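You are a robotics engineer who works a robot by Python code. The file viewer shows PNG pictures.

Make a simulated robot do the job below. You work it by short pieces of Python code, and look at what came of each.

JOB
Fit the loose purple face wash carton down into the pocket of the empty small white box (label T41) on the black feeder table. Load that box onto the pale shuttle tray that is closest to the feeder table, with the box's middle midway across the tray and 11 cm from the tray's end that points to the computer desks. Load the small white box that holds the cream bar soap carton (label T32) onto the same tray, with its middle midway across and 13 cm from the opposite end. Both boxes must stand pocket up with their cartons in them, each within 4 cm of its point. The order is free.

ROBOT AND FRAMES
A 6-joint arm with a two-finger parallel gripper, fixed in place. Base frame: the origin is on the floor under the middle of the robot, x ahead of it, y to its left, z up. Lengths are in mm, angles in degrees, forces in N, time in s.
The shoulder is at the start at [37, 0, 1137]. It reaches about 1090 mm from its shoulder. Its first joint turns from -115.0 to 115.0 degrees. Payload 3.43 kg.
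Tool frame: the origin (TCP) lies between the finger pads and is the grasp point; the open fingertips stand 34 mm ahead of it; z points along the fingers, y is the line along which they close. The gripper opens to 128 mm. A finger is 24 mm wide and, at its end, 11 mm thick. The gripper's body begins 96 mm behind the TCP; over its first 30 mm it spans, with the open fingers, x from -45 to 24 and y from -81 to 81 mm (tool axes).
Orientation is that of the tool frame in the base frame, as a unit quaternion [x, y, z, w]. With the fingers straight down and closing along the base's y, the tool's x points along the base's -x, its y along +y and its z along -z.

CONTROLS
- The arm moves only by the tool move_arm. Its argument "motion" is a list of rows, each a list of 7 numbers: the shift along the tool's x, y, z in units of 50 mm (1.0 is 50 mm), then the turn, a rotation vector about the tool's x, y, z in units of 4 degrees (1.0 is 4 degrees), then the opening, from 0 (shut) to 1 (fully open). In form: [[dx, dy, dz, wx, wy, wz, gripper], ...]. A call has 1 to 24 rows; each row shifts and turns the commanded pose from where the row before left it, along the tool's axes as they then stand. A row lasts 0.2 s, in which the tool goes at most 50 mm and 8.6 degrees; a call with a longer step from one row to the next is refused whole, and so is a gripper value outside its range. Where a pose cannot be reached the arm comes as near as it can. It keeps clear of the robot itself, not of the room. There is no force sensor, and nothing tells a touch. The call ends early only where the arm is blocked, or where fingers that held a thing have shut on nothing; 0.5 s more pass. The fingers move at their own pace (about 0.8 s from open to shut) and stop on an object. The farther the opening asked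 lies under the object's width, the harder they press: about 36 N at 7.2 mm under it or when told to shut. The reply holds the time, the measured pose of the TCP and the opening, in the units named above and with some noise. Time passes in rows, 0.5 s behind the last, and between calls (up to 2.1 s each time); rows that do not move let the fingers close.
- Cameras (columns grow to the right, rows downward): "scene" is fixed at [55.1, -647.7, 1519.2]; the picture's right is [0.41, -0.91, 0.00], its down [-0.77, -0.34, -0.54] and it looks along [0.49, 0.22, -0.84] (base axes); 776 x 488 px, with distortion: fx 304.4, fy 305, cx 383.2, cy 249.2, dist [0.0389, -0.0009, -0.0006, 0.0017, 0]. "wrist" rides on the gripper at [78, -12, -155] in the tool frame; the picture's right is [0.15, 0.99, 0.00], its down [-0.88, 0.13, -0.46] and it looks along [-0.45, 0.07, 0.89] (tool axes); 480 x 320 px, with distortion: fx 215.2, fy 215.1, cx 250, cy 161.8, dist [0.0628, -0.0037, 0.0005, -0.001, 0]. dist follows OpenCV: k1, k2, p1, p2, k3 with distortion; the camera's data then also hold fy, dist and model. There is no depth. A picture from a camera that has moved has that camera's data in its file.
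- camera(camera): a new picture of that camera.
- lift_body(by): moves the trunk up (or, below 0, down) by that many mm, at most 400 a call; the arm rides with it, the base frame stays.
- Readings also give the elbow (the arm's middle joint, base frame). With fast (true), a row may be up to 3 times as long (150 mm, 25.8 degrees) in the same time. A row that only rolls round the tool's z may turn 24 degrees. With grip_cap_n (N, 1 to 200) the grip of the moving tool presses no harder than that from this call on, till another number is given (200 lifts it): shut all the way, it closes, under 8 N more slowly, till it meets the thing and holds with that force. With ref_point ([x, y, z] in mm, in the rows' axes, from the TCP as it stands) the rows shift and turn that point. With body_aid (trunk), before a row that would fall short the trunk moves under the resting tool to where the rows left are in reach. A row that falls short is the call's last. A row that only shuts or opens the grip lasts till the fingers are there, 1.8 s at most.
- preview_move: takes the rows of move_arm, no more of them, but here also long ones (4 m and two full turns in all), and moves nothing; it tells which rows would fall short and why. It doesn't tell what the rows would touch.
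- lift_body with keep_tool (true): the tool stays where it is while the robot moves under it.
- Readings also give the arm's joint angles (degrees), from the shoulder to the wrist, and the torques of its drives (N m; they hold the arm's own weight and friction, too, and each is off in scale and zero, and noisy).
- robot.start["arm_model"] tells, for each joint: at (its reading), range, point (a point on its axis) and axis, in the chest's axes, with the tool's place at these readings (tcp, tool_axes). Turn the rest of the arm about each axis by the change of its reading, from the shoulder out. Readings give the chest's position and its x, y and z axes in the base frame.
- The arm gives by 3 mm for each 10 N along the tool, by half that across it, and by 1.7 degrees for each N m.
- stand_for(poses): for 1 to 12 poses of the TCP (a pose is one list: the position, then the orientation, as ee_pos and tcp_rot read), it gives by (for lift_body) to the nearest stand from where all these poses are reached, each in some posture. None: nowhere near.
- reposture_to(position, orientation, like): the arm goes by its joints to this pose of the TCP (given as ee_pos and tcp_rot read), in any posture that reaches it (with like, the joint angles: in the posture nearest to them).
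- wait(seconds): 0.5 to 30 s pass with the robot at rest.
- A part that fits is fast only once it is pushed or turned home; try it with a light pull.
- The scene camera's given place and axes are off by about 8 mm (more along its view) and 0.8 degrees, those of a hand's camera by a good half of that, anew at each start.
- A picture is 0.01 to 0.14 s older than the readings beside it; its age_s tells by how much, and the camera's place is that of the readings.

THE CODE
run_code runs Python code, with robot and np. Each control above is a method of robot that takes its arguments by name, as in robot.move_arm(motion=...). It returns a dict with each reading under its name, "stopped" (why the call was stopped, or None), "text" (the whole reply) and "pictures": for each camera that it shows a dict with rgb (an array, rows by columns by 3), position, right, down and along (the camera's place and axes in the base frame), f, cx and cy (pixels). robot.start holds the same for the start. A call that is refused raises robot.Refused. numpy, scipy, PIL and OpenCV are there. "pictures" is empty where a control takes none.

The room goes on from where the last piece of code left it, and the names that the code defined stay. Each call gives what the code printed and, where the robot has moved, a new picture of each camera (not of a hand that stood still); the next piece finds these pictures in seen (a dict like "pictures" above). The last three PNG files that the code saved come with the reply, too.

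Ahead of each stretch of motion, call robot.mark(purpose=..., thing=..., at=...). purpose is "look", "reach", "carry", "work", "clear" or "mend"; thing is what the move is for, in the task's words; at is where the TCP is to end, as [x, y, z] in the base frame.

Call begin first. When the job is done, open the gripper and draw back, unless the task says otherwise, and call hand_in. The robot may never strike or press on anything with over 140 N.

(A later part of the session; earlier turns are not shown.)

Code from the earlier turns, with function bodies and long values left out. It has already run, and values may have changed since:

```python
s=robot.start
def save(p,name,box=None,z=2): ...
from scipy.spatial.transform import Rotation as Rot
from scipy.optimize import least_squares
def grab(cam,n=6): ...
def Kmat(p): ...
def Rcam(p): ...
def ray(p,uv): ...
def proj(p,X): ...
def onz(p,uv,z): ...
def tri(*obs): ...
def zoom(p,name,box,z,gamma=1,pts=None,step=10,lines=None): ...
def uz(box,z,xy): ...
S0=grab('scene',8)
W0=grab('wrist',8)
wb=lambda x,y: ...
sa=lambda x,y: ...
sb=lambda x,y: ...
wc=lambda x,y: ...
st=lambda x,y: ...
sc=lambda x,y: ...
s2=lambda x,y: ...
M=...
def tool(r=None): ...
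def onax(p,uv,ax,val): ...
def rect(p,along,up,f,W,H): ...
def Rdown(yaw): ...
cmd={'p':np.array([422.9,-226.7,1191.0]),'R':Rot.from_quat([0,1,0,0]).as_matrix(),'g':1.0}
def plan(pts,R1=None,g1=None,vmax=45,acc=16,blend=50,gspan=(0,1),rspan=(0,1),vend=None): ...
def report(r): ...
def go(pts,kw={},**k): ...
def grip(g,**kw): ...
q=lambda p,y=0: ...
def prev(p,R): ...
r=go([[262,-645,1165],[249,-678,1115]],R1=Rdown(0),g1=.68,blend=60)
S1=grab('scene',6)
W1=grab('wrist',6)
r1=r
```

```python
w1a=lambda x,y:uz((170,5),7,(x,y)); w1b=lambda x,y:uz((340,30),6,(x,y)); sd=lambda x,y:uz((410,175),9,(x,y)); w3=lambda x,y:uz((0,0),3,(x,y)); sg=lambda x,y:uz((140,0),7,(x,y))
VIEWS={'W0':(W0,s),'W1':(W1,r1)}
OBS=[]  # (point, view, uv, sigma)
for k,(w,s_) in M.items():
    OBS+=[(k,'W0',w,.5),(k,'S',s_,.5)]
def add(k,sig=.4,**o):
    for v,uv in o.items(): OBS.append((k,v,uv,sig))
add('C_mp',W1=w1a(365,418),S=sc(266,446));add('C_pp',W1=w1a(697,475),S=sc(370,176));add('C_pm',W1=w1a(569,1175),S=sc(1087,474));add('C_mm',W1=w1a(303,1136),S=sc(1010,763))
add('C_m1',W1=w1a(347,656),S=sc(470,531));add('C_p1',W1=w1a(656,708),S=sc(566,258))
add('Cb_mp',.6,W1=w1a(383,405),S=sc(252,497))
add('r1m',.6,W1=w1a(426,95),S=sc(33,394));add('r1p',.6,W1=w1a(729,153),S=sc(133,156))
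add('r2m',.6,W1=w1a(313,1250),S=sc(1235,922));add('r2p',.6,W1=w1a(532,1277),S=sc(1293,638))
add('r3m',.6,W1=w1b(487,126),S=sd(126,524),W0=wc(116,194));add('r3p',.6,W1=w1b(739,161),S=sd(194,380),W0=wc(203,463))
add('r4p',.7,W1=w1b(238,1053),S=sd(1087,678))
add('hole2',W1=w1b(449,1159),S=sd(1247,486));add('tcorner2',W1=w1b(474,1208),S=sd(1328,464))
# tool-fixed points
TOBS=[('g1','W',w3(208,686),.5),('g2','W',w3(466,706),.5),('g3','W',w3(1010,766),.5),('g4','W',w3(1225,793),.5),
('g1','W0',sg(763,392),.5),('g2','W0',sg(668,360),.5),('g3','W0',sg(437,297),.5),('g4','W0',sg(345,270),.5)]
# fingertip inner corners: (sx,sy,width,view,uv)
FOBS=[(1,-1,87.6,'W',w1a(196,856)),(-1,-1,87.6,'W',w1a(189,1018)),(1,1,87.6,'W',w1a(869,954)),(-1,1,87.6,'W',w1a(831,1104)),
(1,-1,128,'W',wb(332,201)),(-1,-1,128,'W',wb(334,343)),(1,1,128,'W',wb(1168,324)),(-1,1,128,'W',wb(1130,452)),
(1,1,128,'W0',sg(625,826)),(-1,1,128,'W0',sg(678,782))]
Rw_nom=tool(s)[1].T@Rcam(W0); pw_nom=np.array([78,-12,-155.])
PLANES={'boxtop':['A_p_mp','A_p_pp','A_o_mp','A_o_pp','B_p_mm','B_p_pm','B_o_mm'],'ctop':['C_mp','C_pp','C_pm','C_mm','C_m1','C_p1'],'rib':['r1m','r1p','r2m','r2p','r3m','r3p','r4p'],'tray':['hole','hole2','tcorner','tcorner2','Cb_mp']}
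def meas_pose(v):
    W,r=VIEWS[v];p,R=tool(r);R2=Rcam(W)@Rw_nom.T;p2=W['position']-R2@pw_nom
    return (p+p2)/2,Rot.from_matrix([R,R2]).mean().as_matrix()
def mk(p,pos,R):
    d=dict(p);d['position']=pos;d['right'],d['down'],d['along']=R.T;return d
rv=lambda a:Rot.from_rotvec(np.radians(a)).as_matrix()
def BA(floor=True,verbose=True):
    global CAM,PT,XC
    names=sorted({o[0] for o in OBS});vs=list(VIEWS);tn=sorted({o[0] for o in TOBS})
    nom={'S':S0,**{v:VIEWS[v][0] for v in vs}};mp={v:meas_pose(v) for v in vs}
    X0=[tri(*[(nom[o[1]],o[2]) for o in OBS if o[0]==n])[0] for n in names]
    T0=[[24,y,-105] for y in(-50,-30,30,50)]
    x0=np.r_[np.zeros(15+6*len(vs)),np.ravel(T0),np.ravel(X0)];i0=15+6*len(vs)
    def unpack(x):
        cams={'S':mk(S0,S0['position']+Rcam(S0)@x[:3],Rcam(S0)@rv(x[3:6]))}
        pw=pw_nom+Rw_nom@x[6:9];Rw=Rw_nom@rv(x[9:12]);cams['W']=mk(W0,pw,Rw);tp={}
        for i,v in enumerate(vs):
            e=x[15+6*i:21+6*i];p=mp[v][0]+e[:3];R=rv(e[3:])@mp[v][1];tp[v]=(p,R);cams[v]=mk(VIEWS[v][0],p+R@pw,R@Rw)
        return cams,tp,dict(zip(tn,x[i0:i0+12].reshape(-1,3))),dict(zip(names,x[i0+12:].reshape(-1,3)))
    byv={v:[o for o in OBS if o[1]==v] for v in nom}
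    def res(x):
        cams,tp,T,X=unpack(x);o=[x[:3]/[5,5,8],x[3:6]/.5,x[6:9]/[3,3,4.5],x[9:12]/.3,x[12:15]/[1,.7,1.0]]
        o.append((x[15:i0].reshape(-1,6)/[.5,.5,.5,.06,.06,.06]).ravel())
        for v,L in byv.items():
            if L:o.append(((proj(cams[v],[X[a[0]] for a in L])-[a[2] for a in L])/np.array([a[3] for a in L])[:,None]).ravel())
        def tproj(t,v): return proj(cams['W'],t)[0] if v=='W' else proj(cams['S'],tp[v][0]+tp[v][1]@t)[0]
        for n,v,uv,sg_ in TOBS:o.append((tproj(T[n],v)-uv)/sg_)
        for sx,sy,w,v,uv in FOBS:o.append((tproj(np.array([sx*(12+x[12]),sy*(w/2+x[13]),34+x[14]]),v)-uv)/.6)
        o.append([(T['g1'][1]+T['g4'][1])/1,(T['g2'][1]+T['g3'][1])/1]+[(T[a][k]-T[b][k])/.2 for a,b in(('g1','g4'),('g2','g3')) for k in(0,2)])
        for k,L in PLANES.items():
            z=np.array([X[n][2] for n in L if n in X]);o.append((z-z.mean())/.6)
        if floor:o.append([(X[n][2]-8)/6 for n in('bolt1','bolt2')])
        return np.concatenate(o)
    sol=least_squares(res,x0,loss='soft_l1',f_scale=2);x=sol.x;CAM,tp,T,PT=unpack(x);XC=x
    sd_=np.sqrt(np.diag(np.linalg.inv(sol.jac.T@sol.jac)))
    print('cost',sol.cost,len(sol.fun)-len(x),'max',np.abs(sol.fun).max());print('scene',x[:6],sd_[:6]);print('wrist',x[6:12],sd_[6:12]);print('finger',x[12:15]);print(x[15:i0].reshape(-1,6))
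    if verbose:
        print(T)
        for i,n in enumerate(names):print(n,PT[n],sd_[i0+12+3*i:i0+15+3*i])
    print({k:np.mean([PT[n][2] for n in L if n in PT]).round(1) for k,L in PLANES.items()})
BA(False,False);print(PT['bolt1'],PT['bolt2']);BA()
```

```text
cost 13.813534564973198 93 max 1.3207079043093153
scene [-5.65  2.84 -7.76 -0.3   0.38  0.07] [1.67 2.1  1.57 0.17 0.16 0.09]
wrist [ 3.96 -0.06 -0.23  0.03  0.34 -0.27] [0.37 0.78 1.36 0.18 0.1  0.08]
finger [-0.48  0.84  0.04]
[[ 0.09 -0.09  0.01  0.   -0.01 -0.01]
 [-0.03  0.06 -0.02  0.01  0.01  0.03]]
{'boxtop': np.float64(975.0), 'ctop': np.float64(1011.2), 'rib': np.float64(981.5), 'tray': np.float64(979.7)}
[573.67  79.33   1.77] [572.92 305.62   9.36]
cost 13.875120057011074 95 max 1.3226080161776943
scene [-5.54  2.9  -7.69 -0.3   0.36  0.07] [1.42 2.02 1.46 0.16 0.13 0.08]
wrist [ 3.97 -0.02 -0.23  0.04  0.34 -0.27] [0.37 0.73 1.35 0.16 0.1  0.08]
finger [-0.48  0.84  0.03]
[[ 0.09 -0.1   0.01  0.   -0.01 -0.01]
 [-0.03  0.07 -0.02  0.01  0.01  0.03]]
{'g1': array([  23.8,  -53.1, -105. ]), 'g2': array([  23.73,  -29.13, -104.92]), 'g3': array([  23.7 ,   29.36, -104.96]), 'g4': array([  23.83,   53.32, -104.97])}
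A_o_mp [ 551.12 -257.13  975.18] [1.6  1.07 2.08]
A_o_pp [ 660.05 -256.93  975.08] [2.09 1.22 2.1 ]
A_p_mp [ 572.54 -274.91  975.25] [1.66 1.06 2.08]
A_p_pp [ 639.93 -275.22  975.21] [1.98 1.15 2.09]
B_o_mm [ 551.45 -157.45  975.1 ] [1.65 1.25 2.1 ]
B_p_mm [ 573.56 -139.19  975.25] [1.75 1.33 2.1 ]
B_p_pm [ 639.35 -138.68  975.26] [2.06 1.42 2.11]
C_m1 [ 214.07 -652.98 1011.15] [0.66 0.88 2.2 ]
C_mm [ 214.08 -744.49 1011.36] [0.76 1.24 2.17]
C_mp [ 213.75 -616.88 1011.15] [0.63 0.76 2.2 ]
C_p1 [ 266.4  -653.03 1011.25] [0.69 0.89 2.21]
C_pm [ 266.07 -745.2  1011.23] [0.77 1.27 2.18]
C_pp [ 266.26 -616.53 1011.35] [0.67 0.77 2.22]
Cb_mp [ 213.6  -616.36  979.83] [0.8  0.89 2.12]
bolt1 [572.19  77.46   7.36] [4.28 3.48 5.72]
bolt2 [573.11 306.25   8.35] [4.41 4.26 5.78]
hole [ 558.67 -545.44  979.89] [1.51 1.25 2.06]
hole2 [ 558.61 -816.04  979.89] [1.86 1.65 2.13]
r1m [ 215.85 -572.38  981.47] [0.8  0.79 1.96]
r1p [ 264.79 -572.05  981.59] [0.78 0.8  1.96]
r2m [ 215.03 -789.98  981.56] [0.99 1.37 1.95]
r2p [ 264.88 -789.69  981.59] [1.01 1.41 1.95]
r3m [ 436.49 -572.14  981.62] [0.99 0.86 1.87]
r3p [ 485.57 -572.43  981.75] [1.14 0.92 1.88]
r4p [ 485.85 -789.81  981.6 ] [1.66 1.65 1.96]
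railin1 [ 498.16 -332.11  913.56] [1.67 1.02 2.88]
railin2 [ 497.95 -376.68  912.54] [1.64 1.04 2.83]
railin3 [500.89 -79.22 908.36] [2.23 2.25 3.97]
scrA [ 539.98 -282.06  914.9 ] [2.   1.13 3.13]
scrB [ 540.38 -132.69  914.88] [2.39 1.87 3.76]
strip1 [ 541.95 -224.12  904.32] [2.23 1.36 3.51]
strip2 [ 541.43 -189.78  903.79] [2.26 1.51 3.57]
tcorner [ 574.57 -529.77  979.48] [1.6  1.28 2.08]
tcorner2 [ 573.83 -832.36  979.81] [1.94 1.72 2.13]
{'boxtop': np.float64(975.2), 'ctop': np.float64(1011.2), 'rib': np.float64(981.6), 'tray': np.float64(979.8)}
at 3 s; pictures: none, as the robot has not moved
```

```python
robot.mark(purpose='reach',thing='purple face wash carton',at=[240,-680.5,1032])
r=go([[240,-680.5,1075],[240,-680.5,1032]],g1=.56,vmax=30,acc=12,vend=8,blend=25)
r2=r;W2=grab('wrist',4)
r=grip(0,grip_cap_n=18)
r3=r;W3=grab('wrist',4);S3=grab('scene',4)
zoom(W2,'a.png',(0,0,480,320),3,step=20)
zoom(W3,'b.png',(170,30,330,240),5)
zoom(S3,'c.png',(380,265,520,385),8)
```

```text
stopped None t 4.7 pos [ 240.  -681.  1030.5] err [ 0.  -0.5 -1.5] roterr [ 0.24 -0.08 -0.  ] w 73.2 
 q [73.3, 42.2, 0.0, 72.4, 0.0, 65.5, 16.6] tq [0.18, -29.59, 0.24, -13.15, -0.1, -0.14, 0.03] chest [35.8, 0.1, 1137.0] elbow [129.4, -298.9, 1418.6]
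stopped None t 6.0 pos [ 240.8 -681.  1032. ] err [ 0.8 -0.5  0. ] roterr [ 0.24 -0.08 -0.  ] w 51.2 
 q [73.3, 42.2, 0.0, 72.4, 0.0, 65.6, 16.6] tq [0.51, -29.29, 0.17, -14.25, 0.03, -0.08, -0.03] chest [35.8, 0.1, 1137.0] elbow [125.1, -301.4, 1419.3]
at 6 s; pictures: scene, wrist, a.png, b.png, c.png
```

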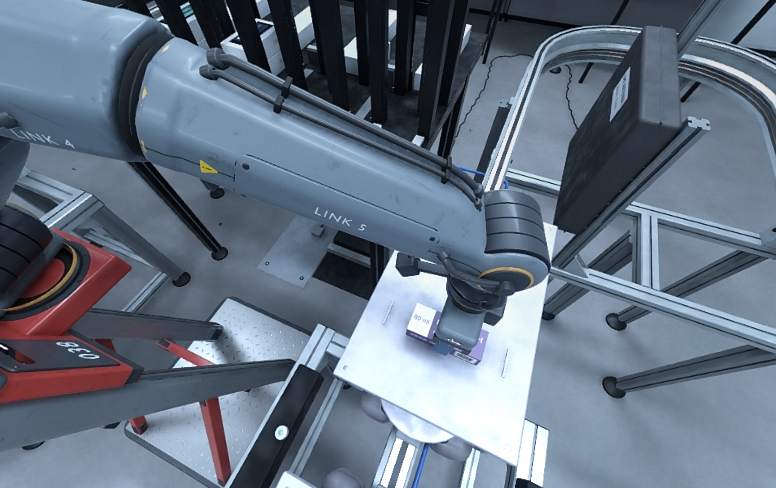

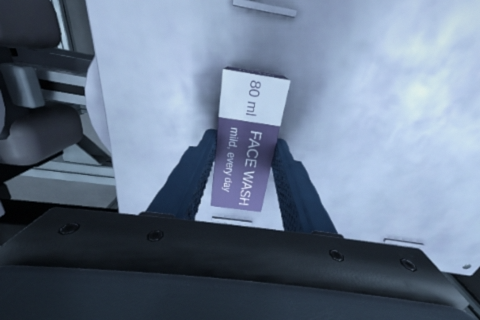

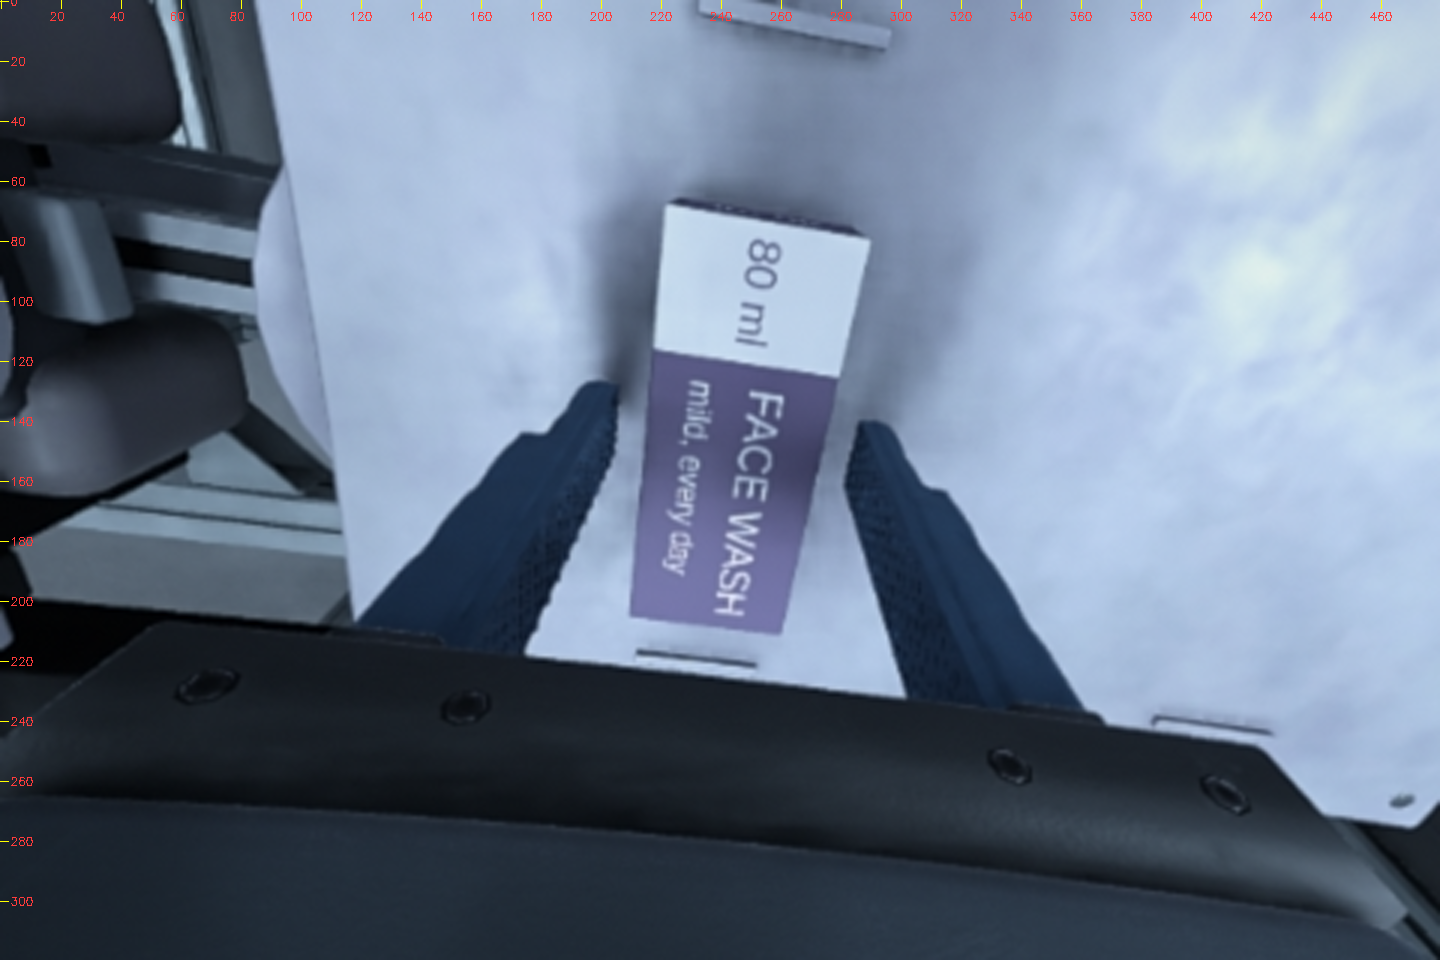

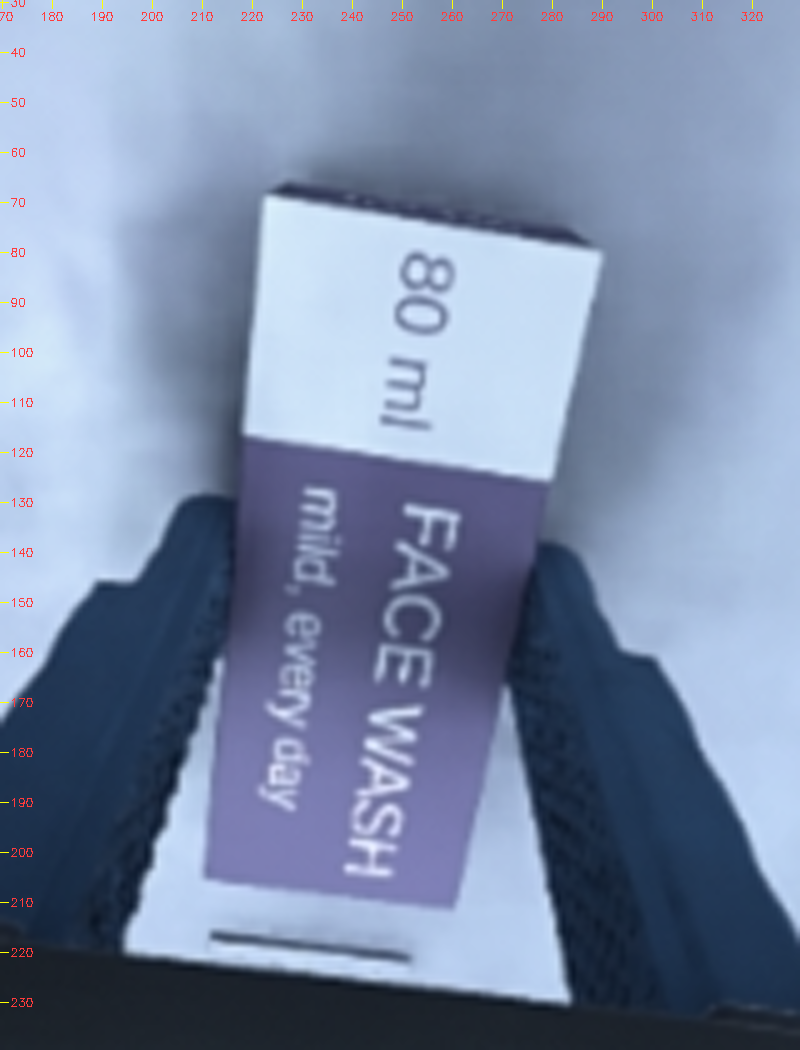

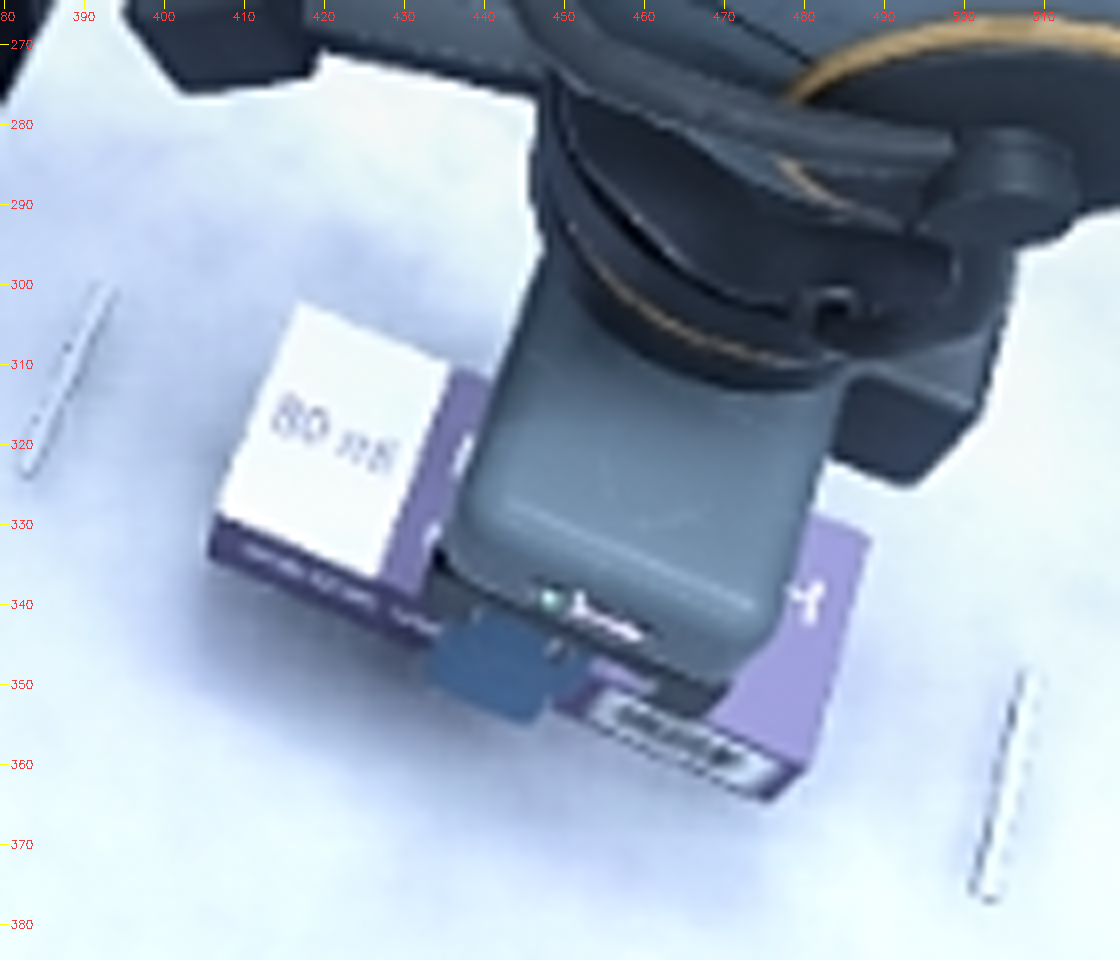

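```python
VIEWS['W2']=(W2,r2)
for k,xy in {'C_mp':(666,204),'C_pp':(871,239),'C_pm':(780,634),'C_mm':(630,616),'C_m1':(653,349),'C_p1':(839,378),'r1p':(890,39),'r2m':(636,658),'r2p':(756,671),'hole2':(1402,800),'tcorner2':(1414,829),'Cb_mp':(680,197)}.items(): add(k,.5,W2=w3(*xy))
BA(True,False)
SC=CAM['S'];zb=np.mean([PT[n][2] for n in PLANES['boxtop']]);zt=np.mean([PT[n][2] for n in PLANES['tray']])
Ap=np.array([onz(SC,sa(*q_),zb) for q_ in[(247,379),(368,224),(903,391),(802,561)]]);print('Apock',Ap,Ap.mean(0))
Ao=np.array([onz(SC,sa(*q_),zb) for q_ in[(150,411),(345,166),(988,356),(834,641)]]);print('Aout',Ao,Ao.mean(0))
Bo=np.array([onz(SC,sb(*q_),zb) for q_ in[(218,408),(455,188),(1027,362),(820,608)]]);print('Bout',Bo,Bo.mean(0))
T=np.array([onz(SC,st(*q_),zt) for q_ in[(409,43),(929,206),(767,1165),(34,794)]]);print('tray',T)
print('pocket floor',np.array([onax(SC,sa(*q_),0,Ap[1:3,0].mean()) for q_ in[(432,341),(628,401),(828,463)]]))
print('box bottom',np.array([onax(SC,sa(*q_),0,Ao[[0,3],0].mean()) for q_ in[(183,585),(500,695),(828,803)]]))
```

```text
cost 16.989899763715854 119 max 1.3300646750177236
scene [-5.26  2.58 -7.73 -0.31  0.35  0.05] [1.37 1.81 1.34 0.15 0.13 0.08]
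wrist [ 3.84 -0.01 -0.28  0.04  0.37 -0.31] [0.34 0.69 1.34 0.15 0.09 0.08]
finger [-0.48  0.85  0.03]
[[ 0.13 -0.14  0.04 -0.   -0.01 -0.01]
 [ 0.17 -0.1  -0.01  0.01  0.01  0.01]
 [-0.25  0.21 -0.04  0.   -0.    0.02]]
{'boxtop': np.float64(975.0), 'ctop': np.float64(1011.6), 'rib': np.float64(981.6), 'tray': np.float64(979.5)}
Apock [[ 573.39 -274.33  975.01]
 [ 640.77 -274.87  975.01]
 [ 639.89 -432.95  975.01]
 [ 572.45 -433.23  975.01]] [ 606.63 -353.85  975.01]
Aout [[ 552.37 -257.24  975.01]
 [ 659.54 -257.93  975.01]
 [ 661.36 -448.37  975.01]
 [ 550.54 -451.27  975.01]] [ 605.95 -353.7   975.01]
Bout [[ 549.76   36.05  975.01]
 [ 660.13   37.9   975.01]
 [ 661.86 -155.16  975.01]
 [ 550.28 -158.28  975.01]] [605.51 -59.87 975.01]
tray [[ 574.77 -530.53  979.5 ]
 [ 573.99 -832.    979.5 ]
 [ 104.98 -831.58  979.5 ]
 [ 105.02 -530.7   979.5 ]]
pocket floor [[ 640.33 -291.61  941.7 ]
 [ 640.33 -352.39  942.35]
 [ 640.33 -412.52  942.6 ]]
box bottom [[ 551.46 -257.11  914.42]
 [ 551.46 -354.84  913.62]
 [ 551.46 -451.29  914.85]]
at 6 s; pictures: none, as the robot has not moved
```

```python
robot.mark(purpose='carry',thing='purple face wash carton',at=[606.5,-354,1050])
r=go([[240,-680.5,1095],[606.5,-354,1095],[606.5,-354,1050]],vmax=45,acc=12,blend=45)
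r4=r;W4=grab('wrist',5);S4=grab('scene',5)
def wcam(W,r):
    VIEWS['tmp']=(W,r);p,R=meas_pose('tmp');del VIEWS['tmp']
    return mk(W,p+R@CAM['W']['position'],R@Rcam(CAM['W'])),p,R
c4,p4,R4=wcam(W4,r4)
Ct=np.array([[x,y,19.6] for x in(-64,64) for y in(-26,26)])
zoom(W4,'a.png',(150,20,350,240),5,pts=proj(c4,np.r_[Ap,Ao,p4+Ct@R4.T]))
zoom(S4,'b.png',(305,90,435,210),9,pts=proj(SC,np.r_[Ap,p4+Ct@R4.T,p4+(Ct+[0,0,32])@R4.T]))
```

```text
stopped None t 9.7 pos [ 607.2 -355.3 1050.3] err [ 0.7 -1.3  0.3] roterr [ 0.08 -0.08 -0.  ] w 51.0 
 q [31.9, 35.6, 0.0, 81.3, 0.0, 63.1, 58.1] tq [0.54, -26.88, 0.22, -13.93, -0.03, -0.05, -0.05] chest [35.8, 0.2, 1137.0] elbow [273.3, -145.8, 1455.1]
at 10 s; pictures: scene, wrist, a.png, b.png
```

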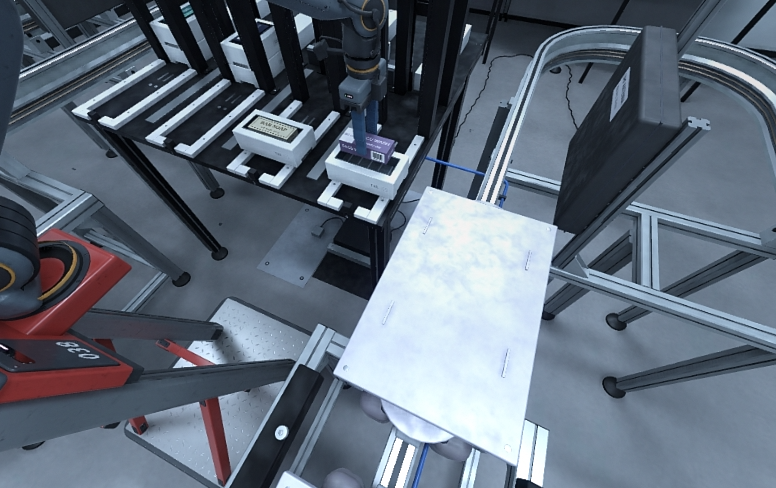

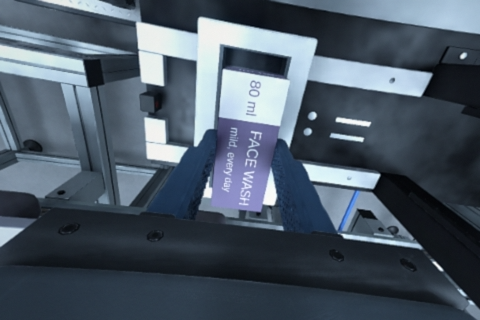

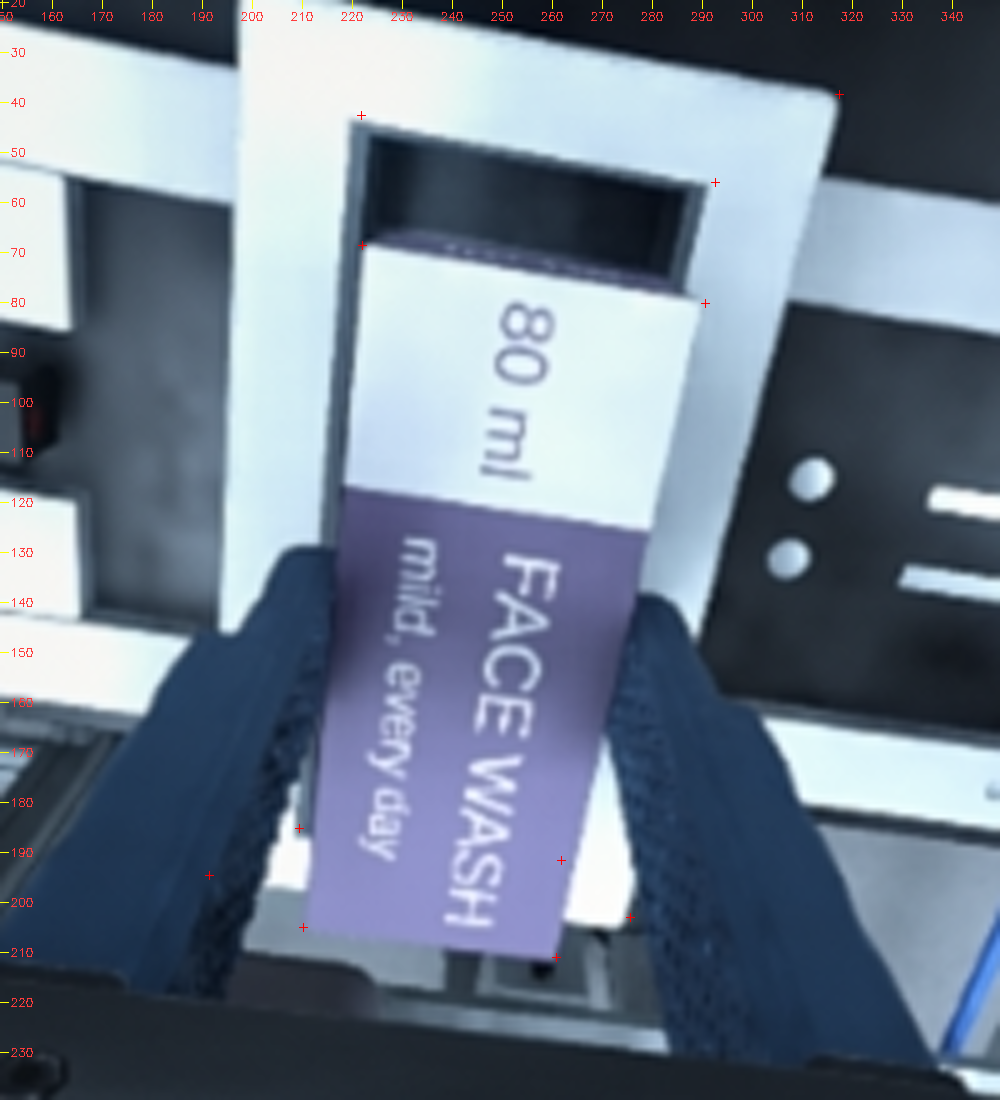

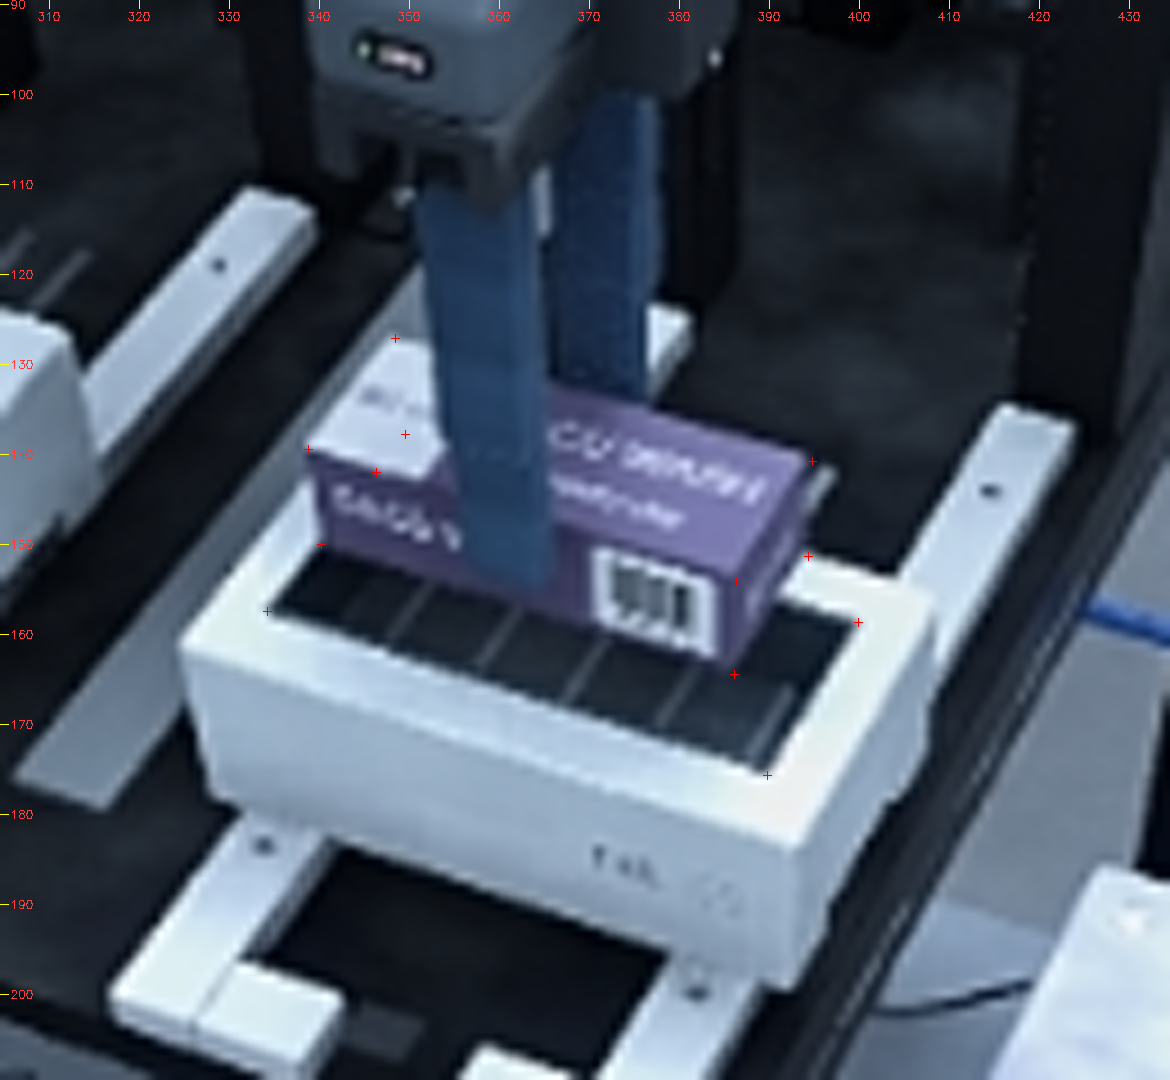

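```python
w4=lambda x,y:uz((150,20),5,(x,y))
VIEWS['W4']=(W4,r4)
add('A_p_mp',W4=w4(351,121));add('A_p_pp',W4=w4(708,184));add('A_p_mm',.5,W4=w4(297,837),S=sa(802,561));PLANES['boxtop'].append('A_p_mm')
BA(True,False);SC=CAM['S'];zb=np.mean([PT[n][2] for n in PLANES['boxtop']])
print([PT[k] for k in('A_p_mp','A_p_pp','A_p_mm')],(PT['A_p_pp']+PT['A_p_mm'])/2)
c4,p4,R4=wcam(W4,r4);print(p4)
print('pocket',np.array([onz(c4,w4(*a),zb) for a in[(351,121),(708,184),(297,837)]]))
print('outer',np.array([onz(c4,w4(*a),zb) for a in[(238,30),(220,620),(822,180),(702,630),(600,46),(600,925)]]))
cc=np.array([onz(c4,w4(*a),p4[2]-19.6) for a in[(363,244),(702,300),(555,960),(304,927)]]);print('carton',cc,cc.mean(0))
```

```text
cost 18.051622119555624 125 max 1.3191491986370352
scene [-5.22  2.85 -7.68 -0.28  0.35  0.06] [1.28 1.72 1.33 0.14 0.11 0.07]
wrist [ 3.89 -0.04 -0.36  0.04  0.35 -0.28] [0.33 0.67 1.3  0.14 0.09 0.08]
finger [-0.47  0.88  0.05]
[[ 0.15 -0.26  0.09 -0.01 -0.01 -0.01]
 [ 0.16 -0.11 -0.01  0.01  0.01  0.02]
 [-0.27  0.2   0.    0.   -0.01  0.03]
 [ 0.01  0.14 -0.1   0.   -0.   -0.01]]
{'boxtop': np.float64(976.1), 'ctop': np.float64(1011.7), 'rib': np.float64(981.9), 'tray': np.float64(979.8)}
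[array([ 571.79, -275.32,  976.23]), array([ 639.36, -275.19,  976.12]), array([ 572.06, -434.67,  976.25])] [ 605.71 -354.93  976.19]
[ 607.12 -355.15 1050.41]
pocket [[ 571.71 -275.49  976.13]
 [ 639.34 -275.29  976.13]
 [ 572.15 -435.32  976.13]]
outer [[ 550.91 -265.06  976.13]
 [ 550.8  -378.7   976.13]
 [ 660.43 -271.58  976.13]
 [ 660.33 -364.33  976.13]
 [ 614.8  -257.1   976.13]
 [ 653.59 -451.22  976.13]]
carton [[ 581.17 -290.98 1030.81]
 [ 632.61 -290.77 1030.81]
 [ 633.08 -419.82 1030.81]
 [ 581.43 -418.95 1030.81]] [ 607.07 -355.13 1030.81]
at 10 s; pictures: none, as the robot has not moved
```

```python
robot.mark(purpose='carry',thing='purple face wash carton',at=[605.2,-354.3,1012.5])
r=go([[605.2,-354.3,1012.5]],vmax=14,acc=8,vend=5)
W5=grab('wrist',2);S5=grab('scene',3)
if r['stopped'] is None and abs(r['ee_pos'][2]-1012.5)<2.5:
    robot.mark(purpose='clear',thing='purple face wash carton',at=[605.2,-354.3,1012.5])
    r=grip(1.0)
r6=r;W6=grab('wrist',5);S6=grab('scene',5)
zoom(S5,'a.png',(305,90,435,210),8)
zoom(W6,'b.png',(130,0,370,240),5)
zoom(S6,'c.png',(305,90,435,210),8)
```

```text
stopped None t 10.9 pos [ 606.2 -354.  1011.4] err [ 1.   0.3 -1.1] roterr [ 0.08 -0.08 -0.  ] w 51.0 
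 q [31.9, 37.7, 0.0, 83.4, 0.0, 59.0, 58.0] tq [0.22, -28.48, 0.23, -13.19, -0.09, -0.13, 0.01] chest [35.9, 0.2, 1137.0] elbow [284.2, -153.5, 1446.0]
stopped None t 12.1 pos [ 606.5 -354.4 1011.8] err [ 1.3 -0.1 -0.7] roterr [ 0.08 -0.08 -0.  ] w 127.7 
 q [31.9, 37.7, 0.0, 83.3, 0.0, 59.0, 58.0] tq [0.25, -27.26, 0.29, -12.88, -0.08, -0.13, 0.0] chest [35.8, 0.2, 1137.0] elbow [284.2, -153.5, 1446.0]
at 12 s; pictures: scene, wrist, a.png, b.png, c.png
```

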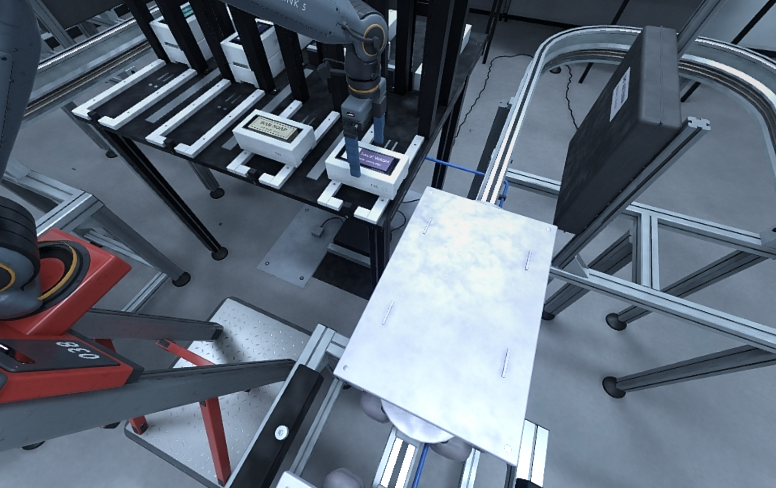

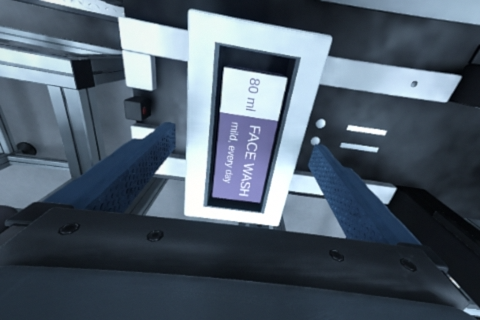

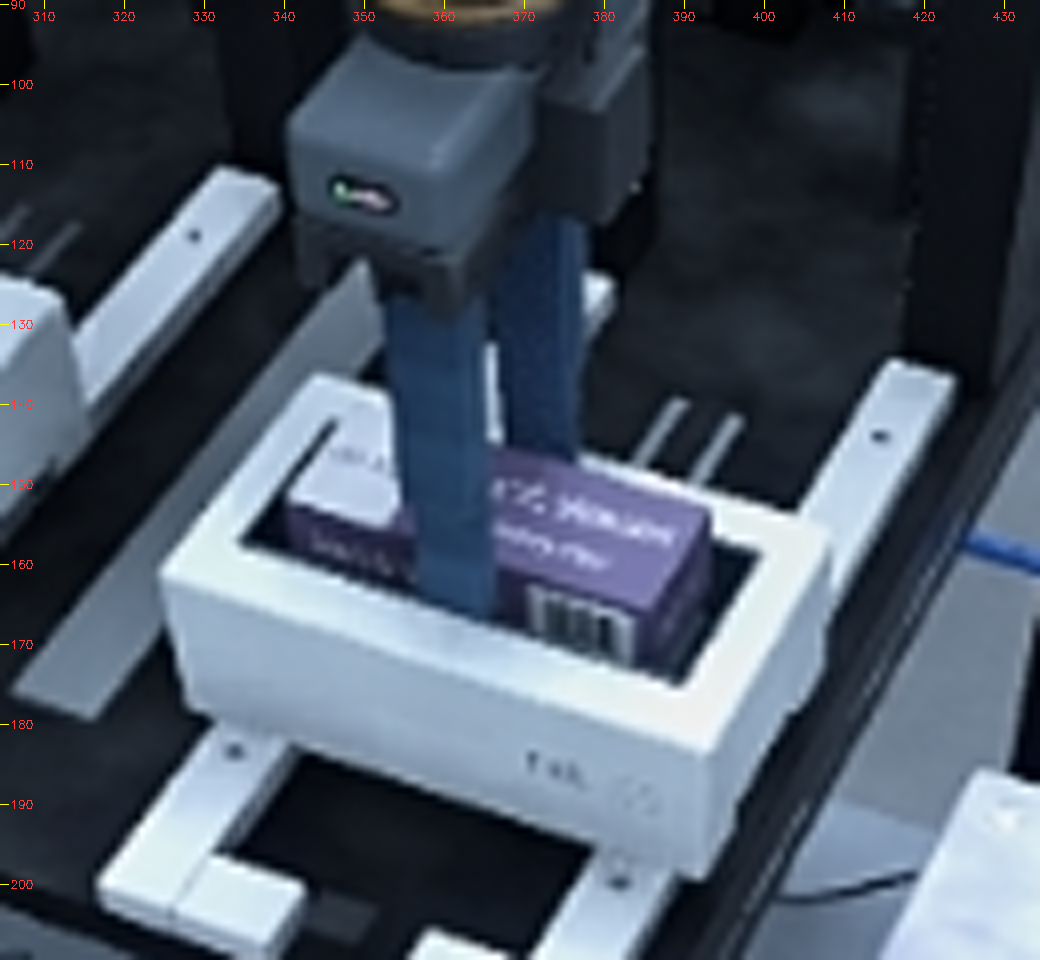

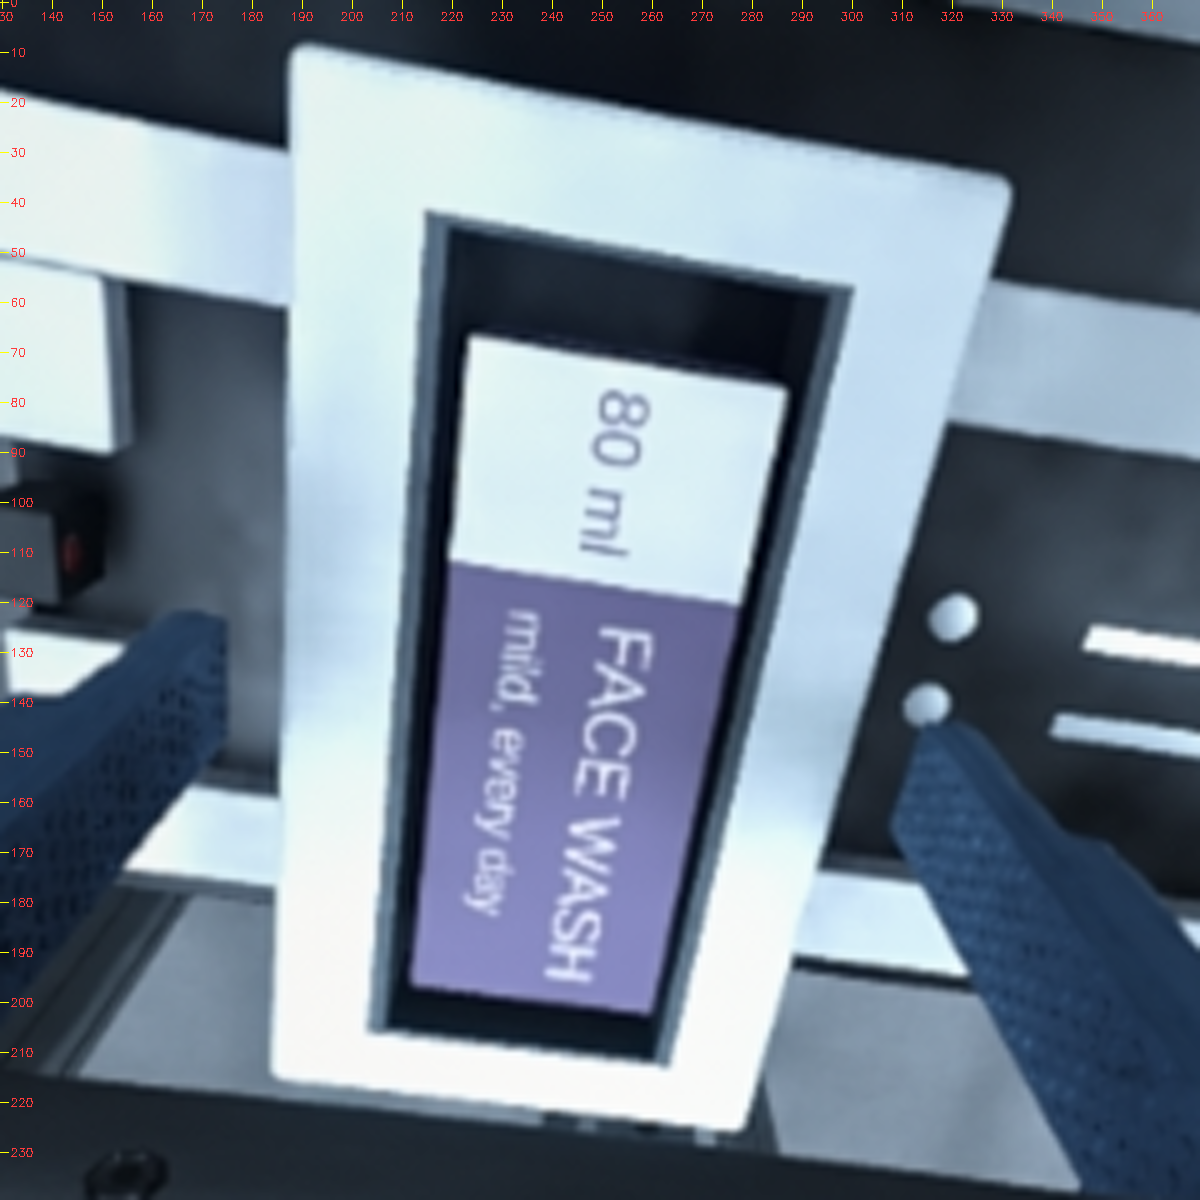

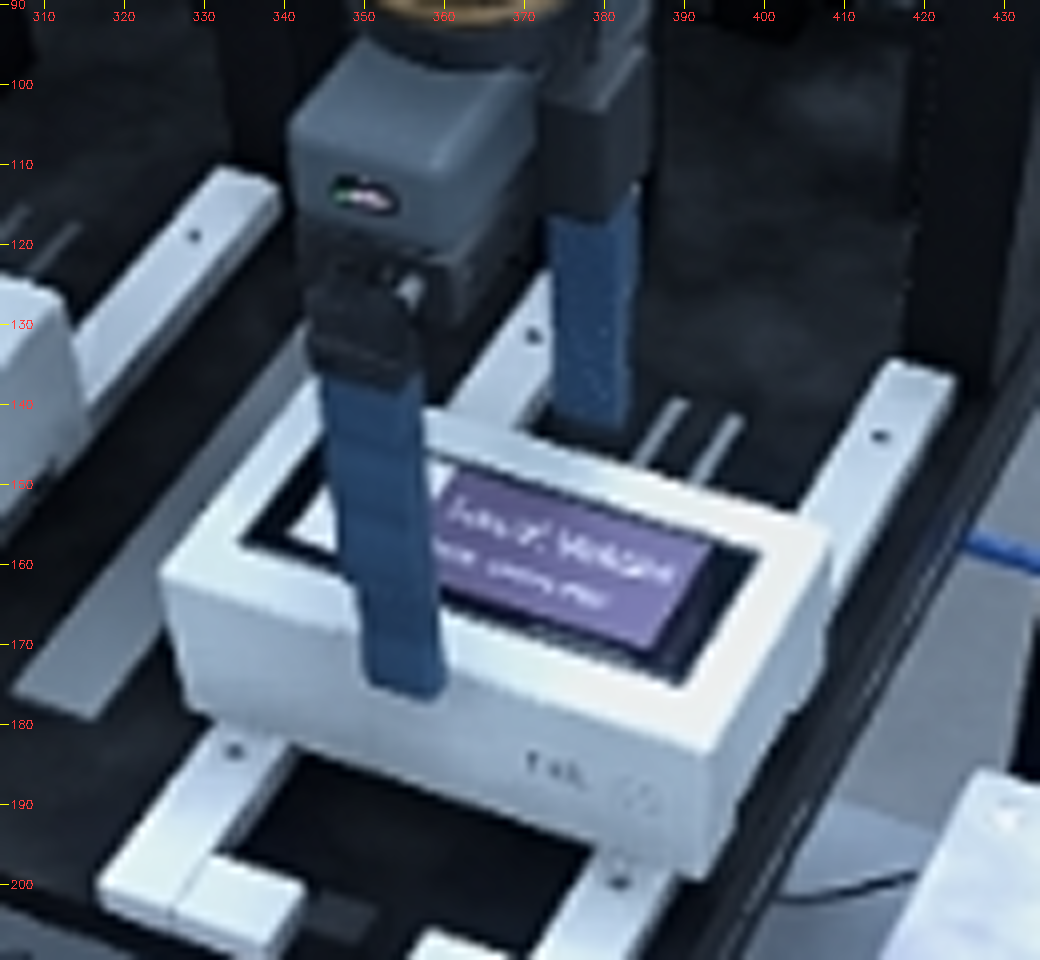

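```python
c6,p6,R6=wcam(W6,r6);w6=lambda x,y:uz((130,0),5,(x,y));s6=lambda x,y:uz((305,90),8,(x,y))
for a,b in[((470,335),(290,535)),((650,1015),(712,545)),((411,985),(655,650))]:print('carton top',*tri((c6,w6(*a)),(SC,s6(*b))))
o=np.array([onz(c6,w6(*a),zb) for a in[(290,40),(1016,177),(743,1132),(271,1078)]]);print(o,o.mean(0),p6)
assert np.abs(o.mean(0)-p6)[0]<3
robot.mark(purpose='reach',thing='small white box T41',at=[605,-354.3,965])
r=go([[605,-354.3,965]],vmax=20,acc=10,vend=8)
r=grip(0,grip_cap_n=40)
r7=r;W7=grab('wrist',3)
```

```text
carton top [ 580.07 -290.68  979.17] [array([0. , 0.1]), array([-0.,  0.])]
carton top [ 631.66 -418.43  979.78] [array([0., 0.]), array([-0.,  0.])]
carton top [ 580.45 -419.84  978.61] [array([0.4, 0.7]), array([-0.3,  0.2])]
[[ 551.08 -257.49  976.13]
 [ 659.26 -257.29  976.13]
 [ 659.68 -451.16  976.13]
 [ 550.66 -451.01  976.13]] [ 605.17 -354.24  976.13] [ 606.41 -355.14 1012.37]
stopped None t 13.2 pos [ 605.6 -355.2  965.4] err [ 0.6 -0.9  0.4] roterr [ 0.08  0.08 -0.  ] w 127.7 
 q [32.0, 40.8, 0.0, 84.9, 0.0, 54.4, 58.0] tq [0.43, -28.6, 0.24, -12.12, -0.11, -0.14, -0.03] chest [35.9, 0.1, 1137.0] elbow [298.1, -161.3, 1429.6]
stopped None t 14.5 pos [ 605.2 -354.8  965.2] err [ 0.2 -0.5  0.2] roterr [ 0.08 -0.08 -0.  ] w 109.8 
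 q [31.9, 40.7, 0.0, 85.1, 0.0, 54.2, 58.0] tq [0.25, -27.36, 0.16, -12.75, 0.01, -0.05, -0.35] chest [35.8, 0.2, 1137.0] elbow [293.5, -159.7, 1429.2]
at 15 s; pictures: scene, wrist
```

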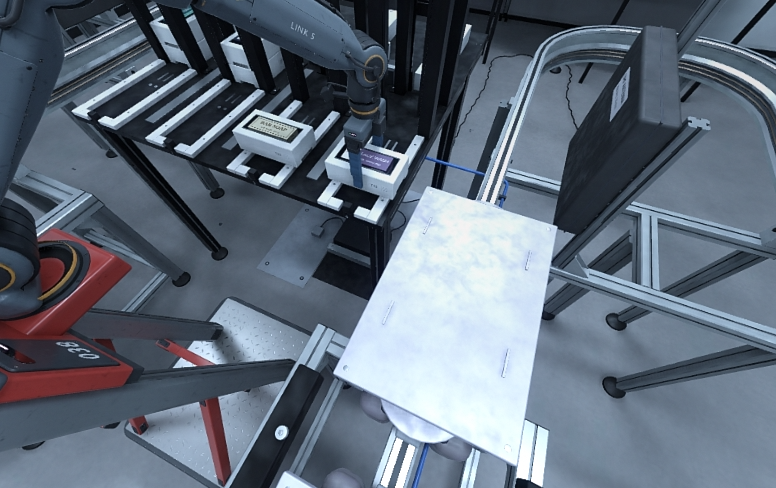

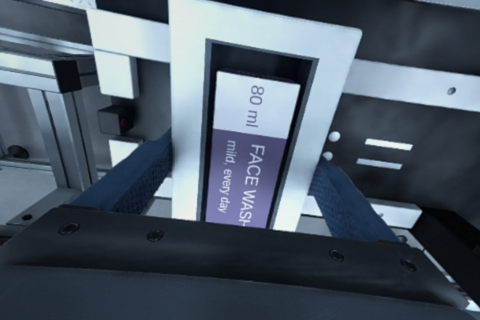

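```python
pts=[[605,-354.3,1078],[463,-680.5,1074],[463,-680.5,1044]]
rows,e,way=plan(pts,vmax=36,acc=10,vend=7,blend=[45,27]);print(way);t=robot.preview_move(motion=rows)['text'];print(t)
assert 'every row' in t
robot.mark(purpose='carry',thing='small white box T41',at=[463,-680.5,1044])
r=go(pts,vmax=36,acc=10,vend=7,blend=[45,27])
r8=r;W8=grab('wrist',4);S8=grab('scene',5)
zoom(S8,'a.png',(410,170,570,300),8,gamma=2)
zoom(W8,'b.png',(0,0,480,320),3,gamma=1.5,step=20)
```

```text
[[ 605.   -354.3   974.64]
 [ 605.   -354.3   993.93]
 [ 605.   -354.3  1022.86]
 [ 603.19 -358.45 1056.96]
 [ 592.41 -383.22 1076.44]
 [ 578.58 -414.99 1077.26]
 [ 564.72 -446.82 1076.87]
 [ 550.87 -478.65 1076.48]
 [ 537.01 -510.47 1076.08]
 [ 523.16 -542.3  1075.69]
 [ 509.3  -574.13 1075.3 ]
 [ 495.45 -605.96 1074.91]
 [ 481.98 -636.9  1074.53]
 [ 471.21 -661.63 1073.78]
 [ 464.55 -676.95 1063.59]
 [ 463.06 -680.35 1050.75]
 [ 463.   -680.5  1044.  ]]
every row is in reach
stopped None t 18.4 pos [ 463.2 -680.2 1042.8] err [ 0.2  0.3 -1.2] roterr [ 0.08 -0.08 -0.  ] w 109.8 
 q [57.9, 59.1, 0.0, 39.6, 0.0, 81.3, 32.0] tq [0.1, -35.65, 0.18, -16.01, -0.16, -0.07, 0.05] chest [35.9, 0.1, 1137.0] elbow [241.0, -323.0, 1315.7]
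at 18 s; pictures: scene, wrist, a.png, b.png
```

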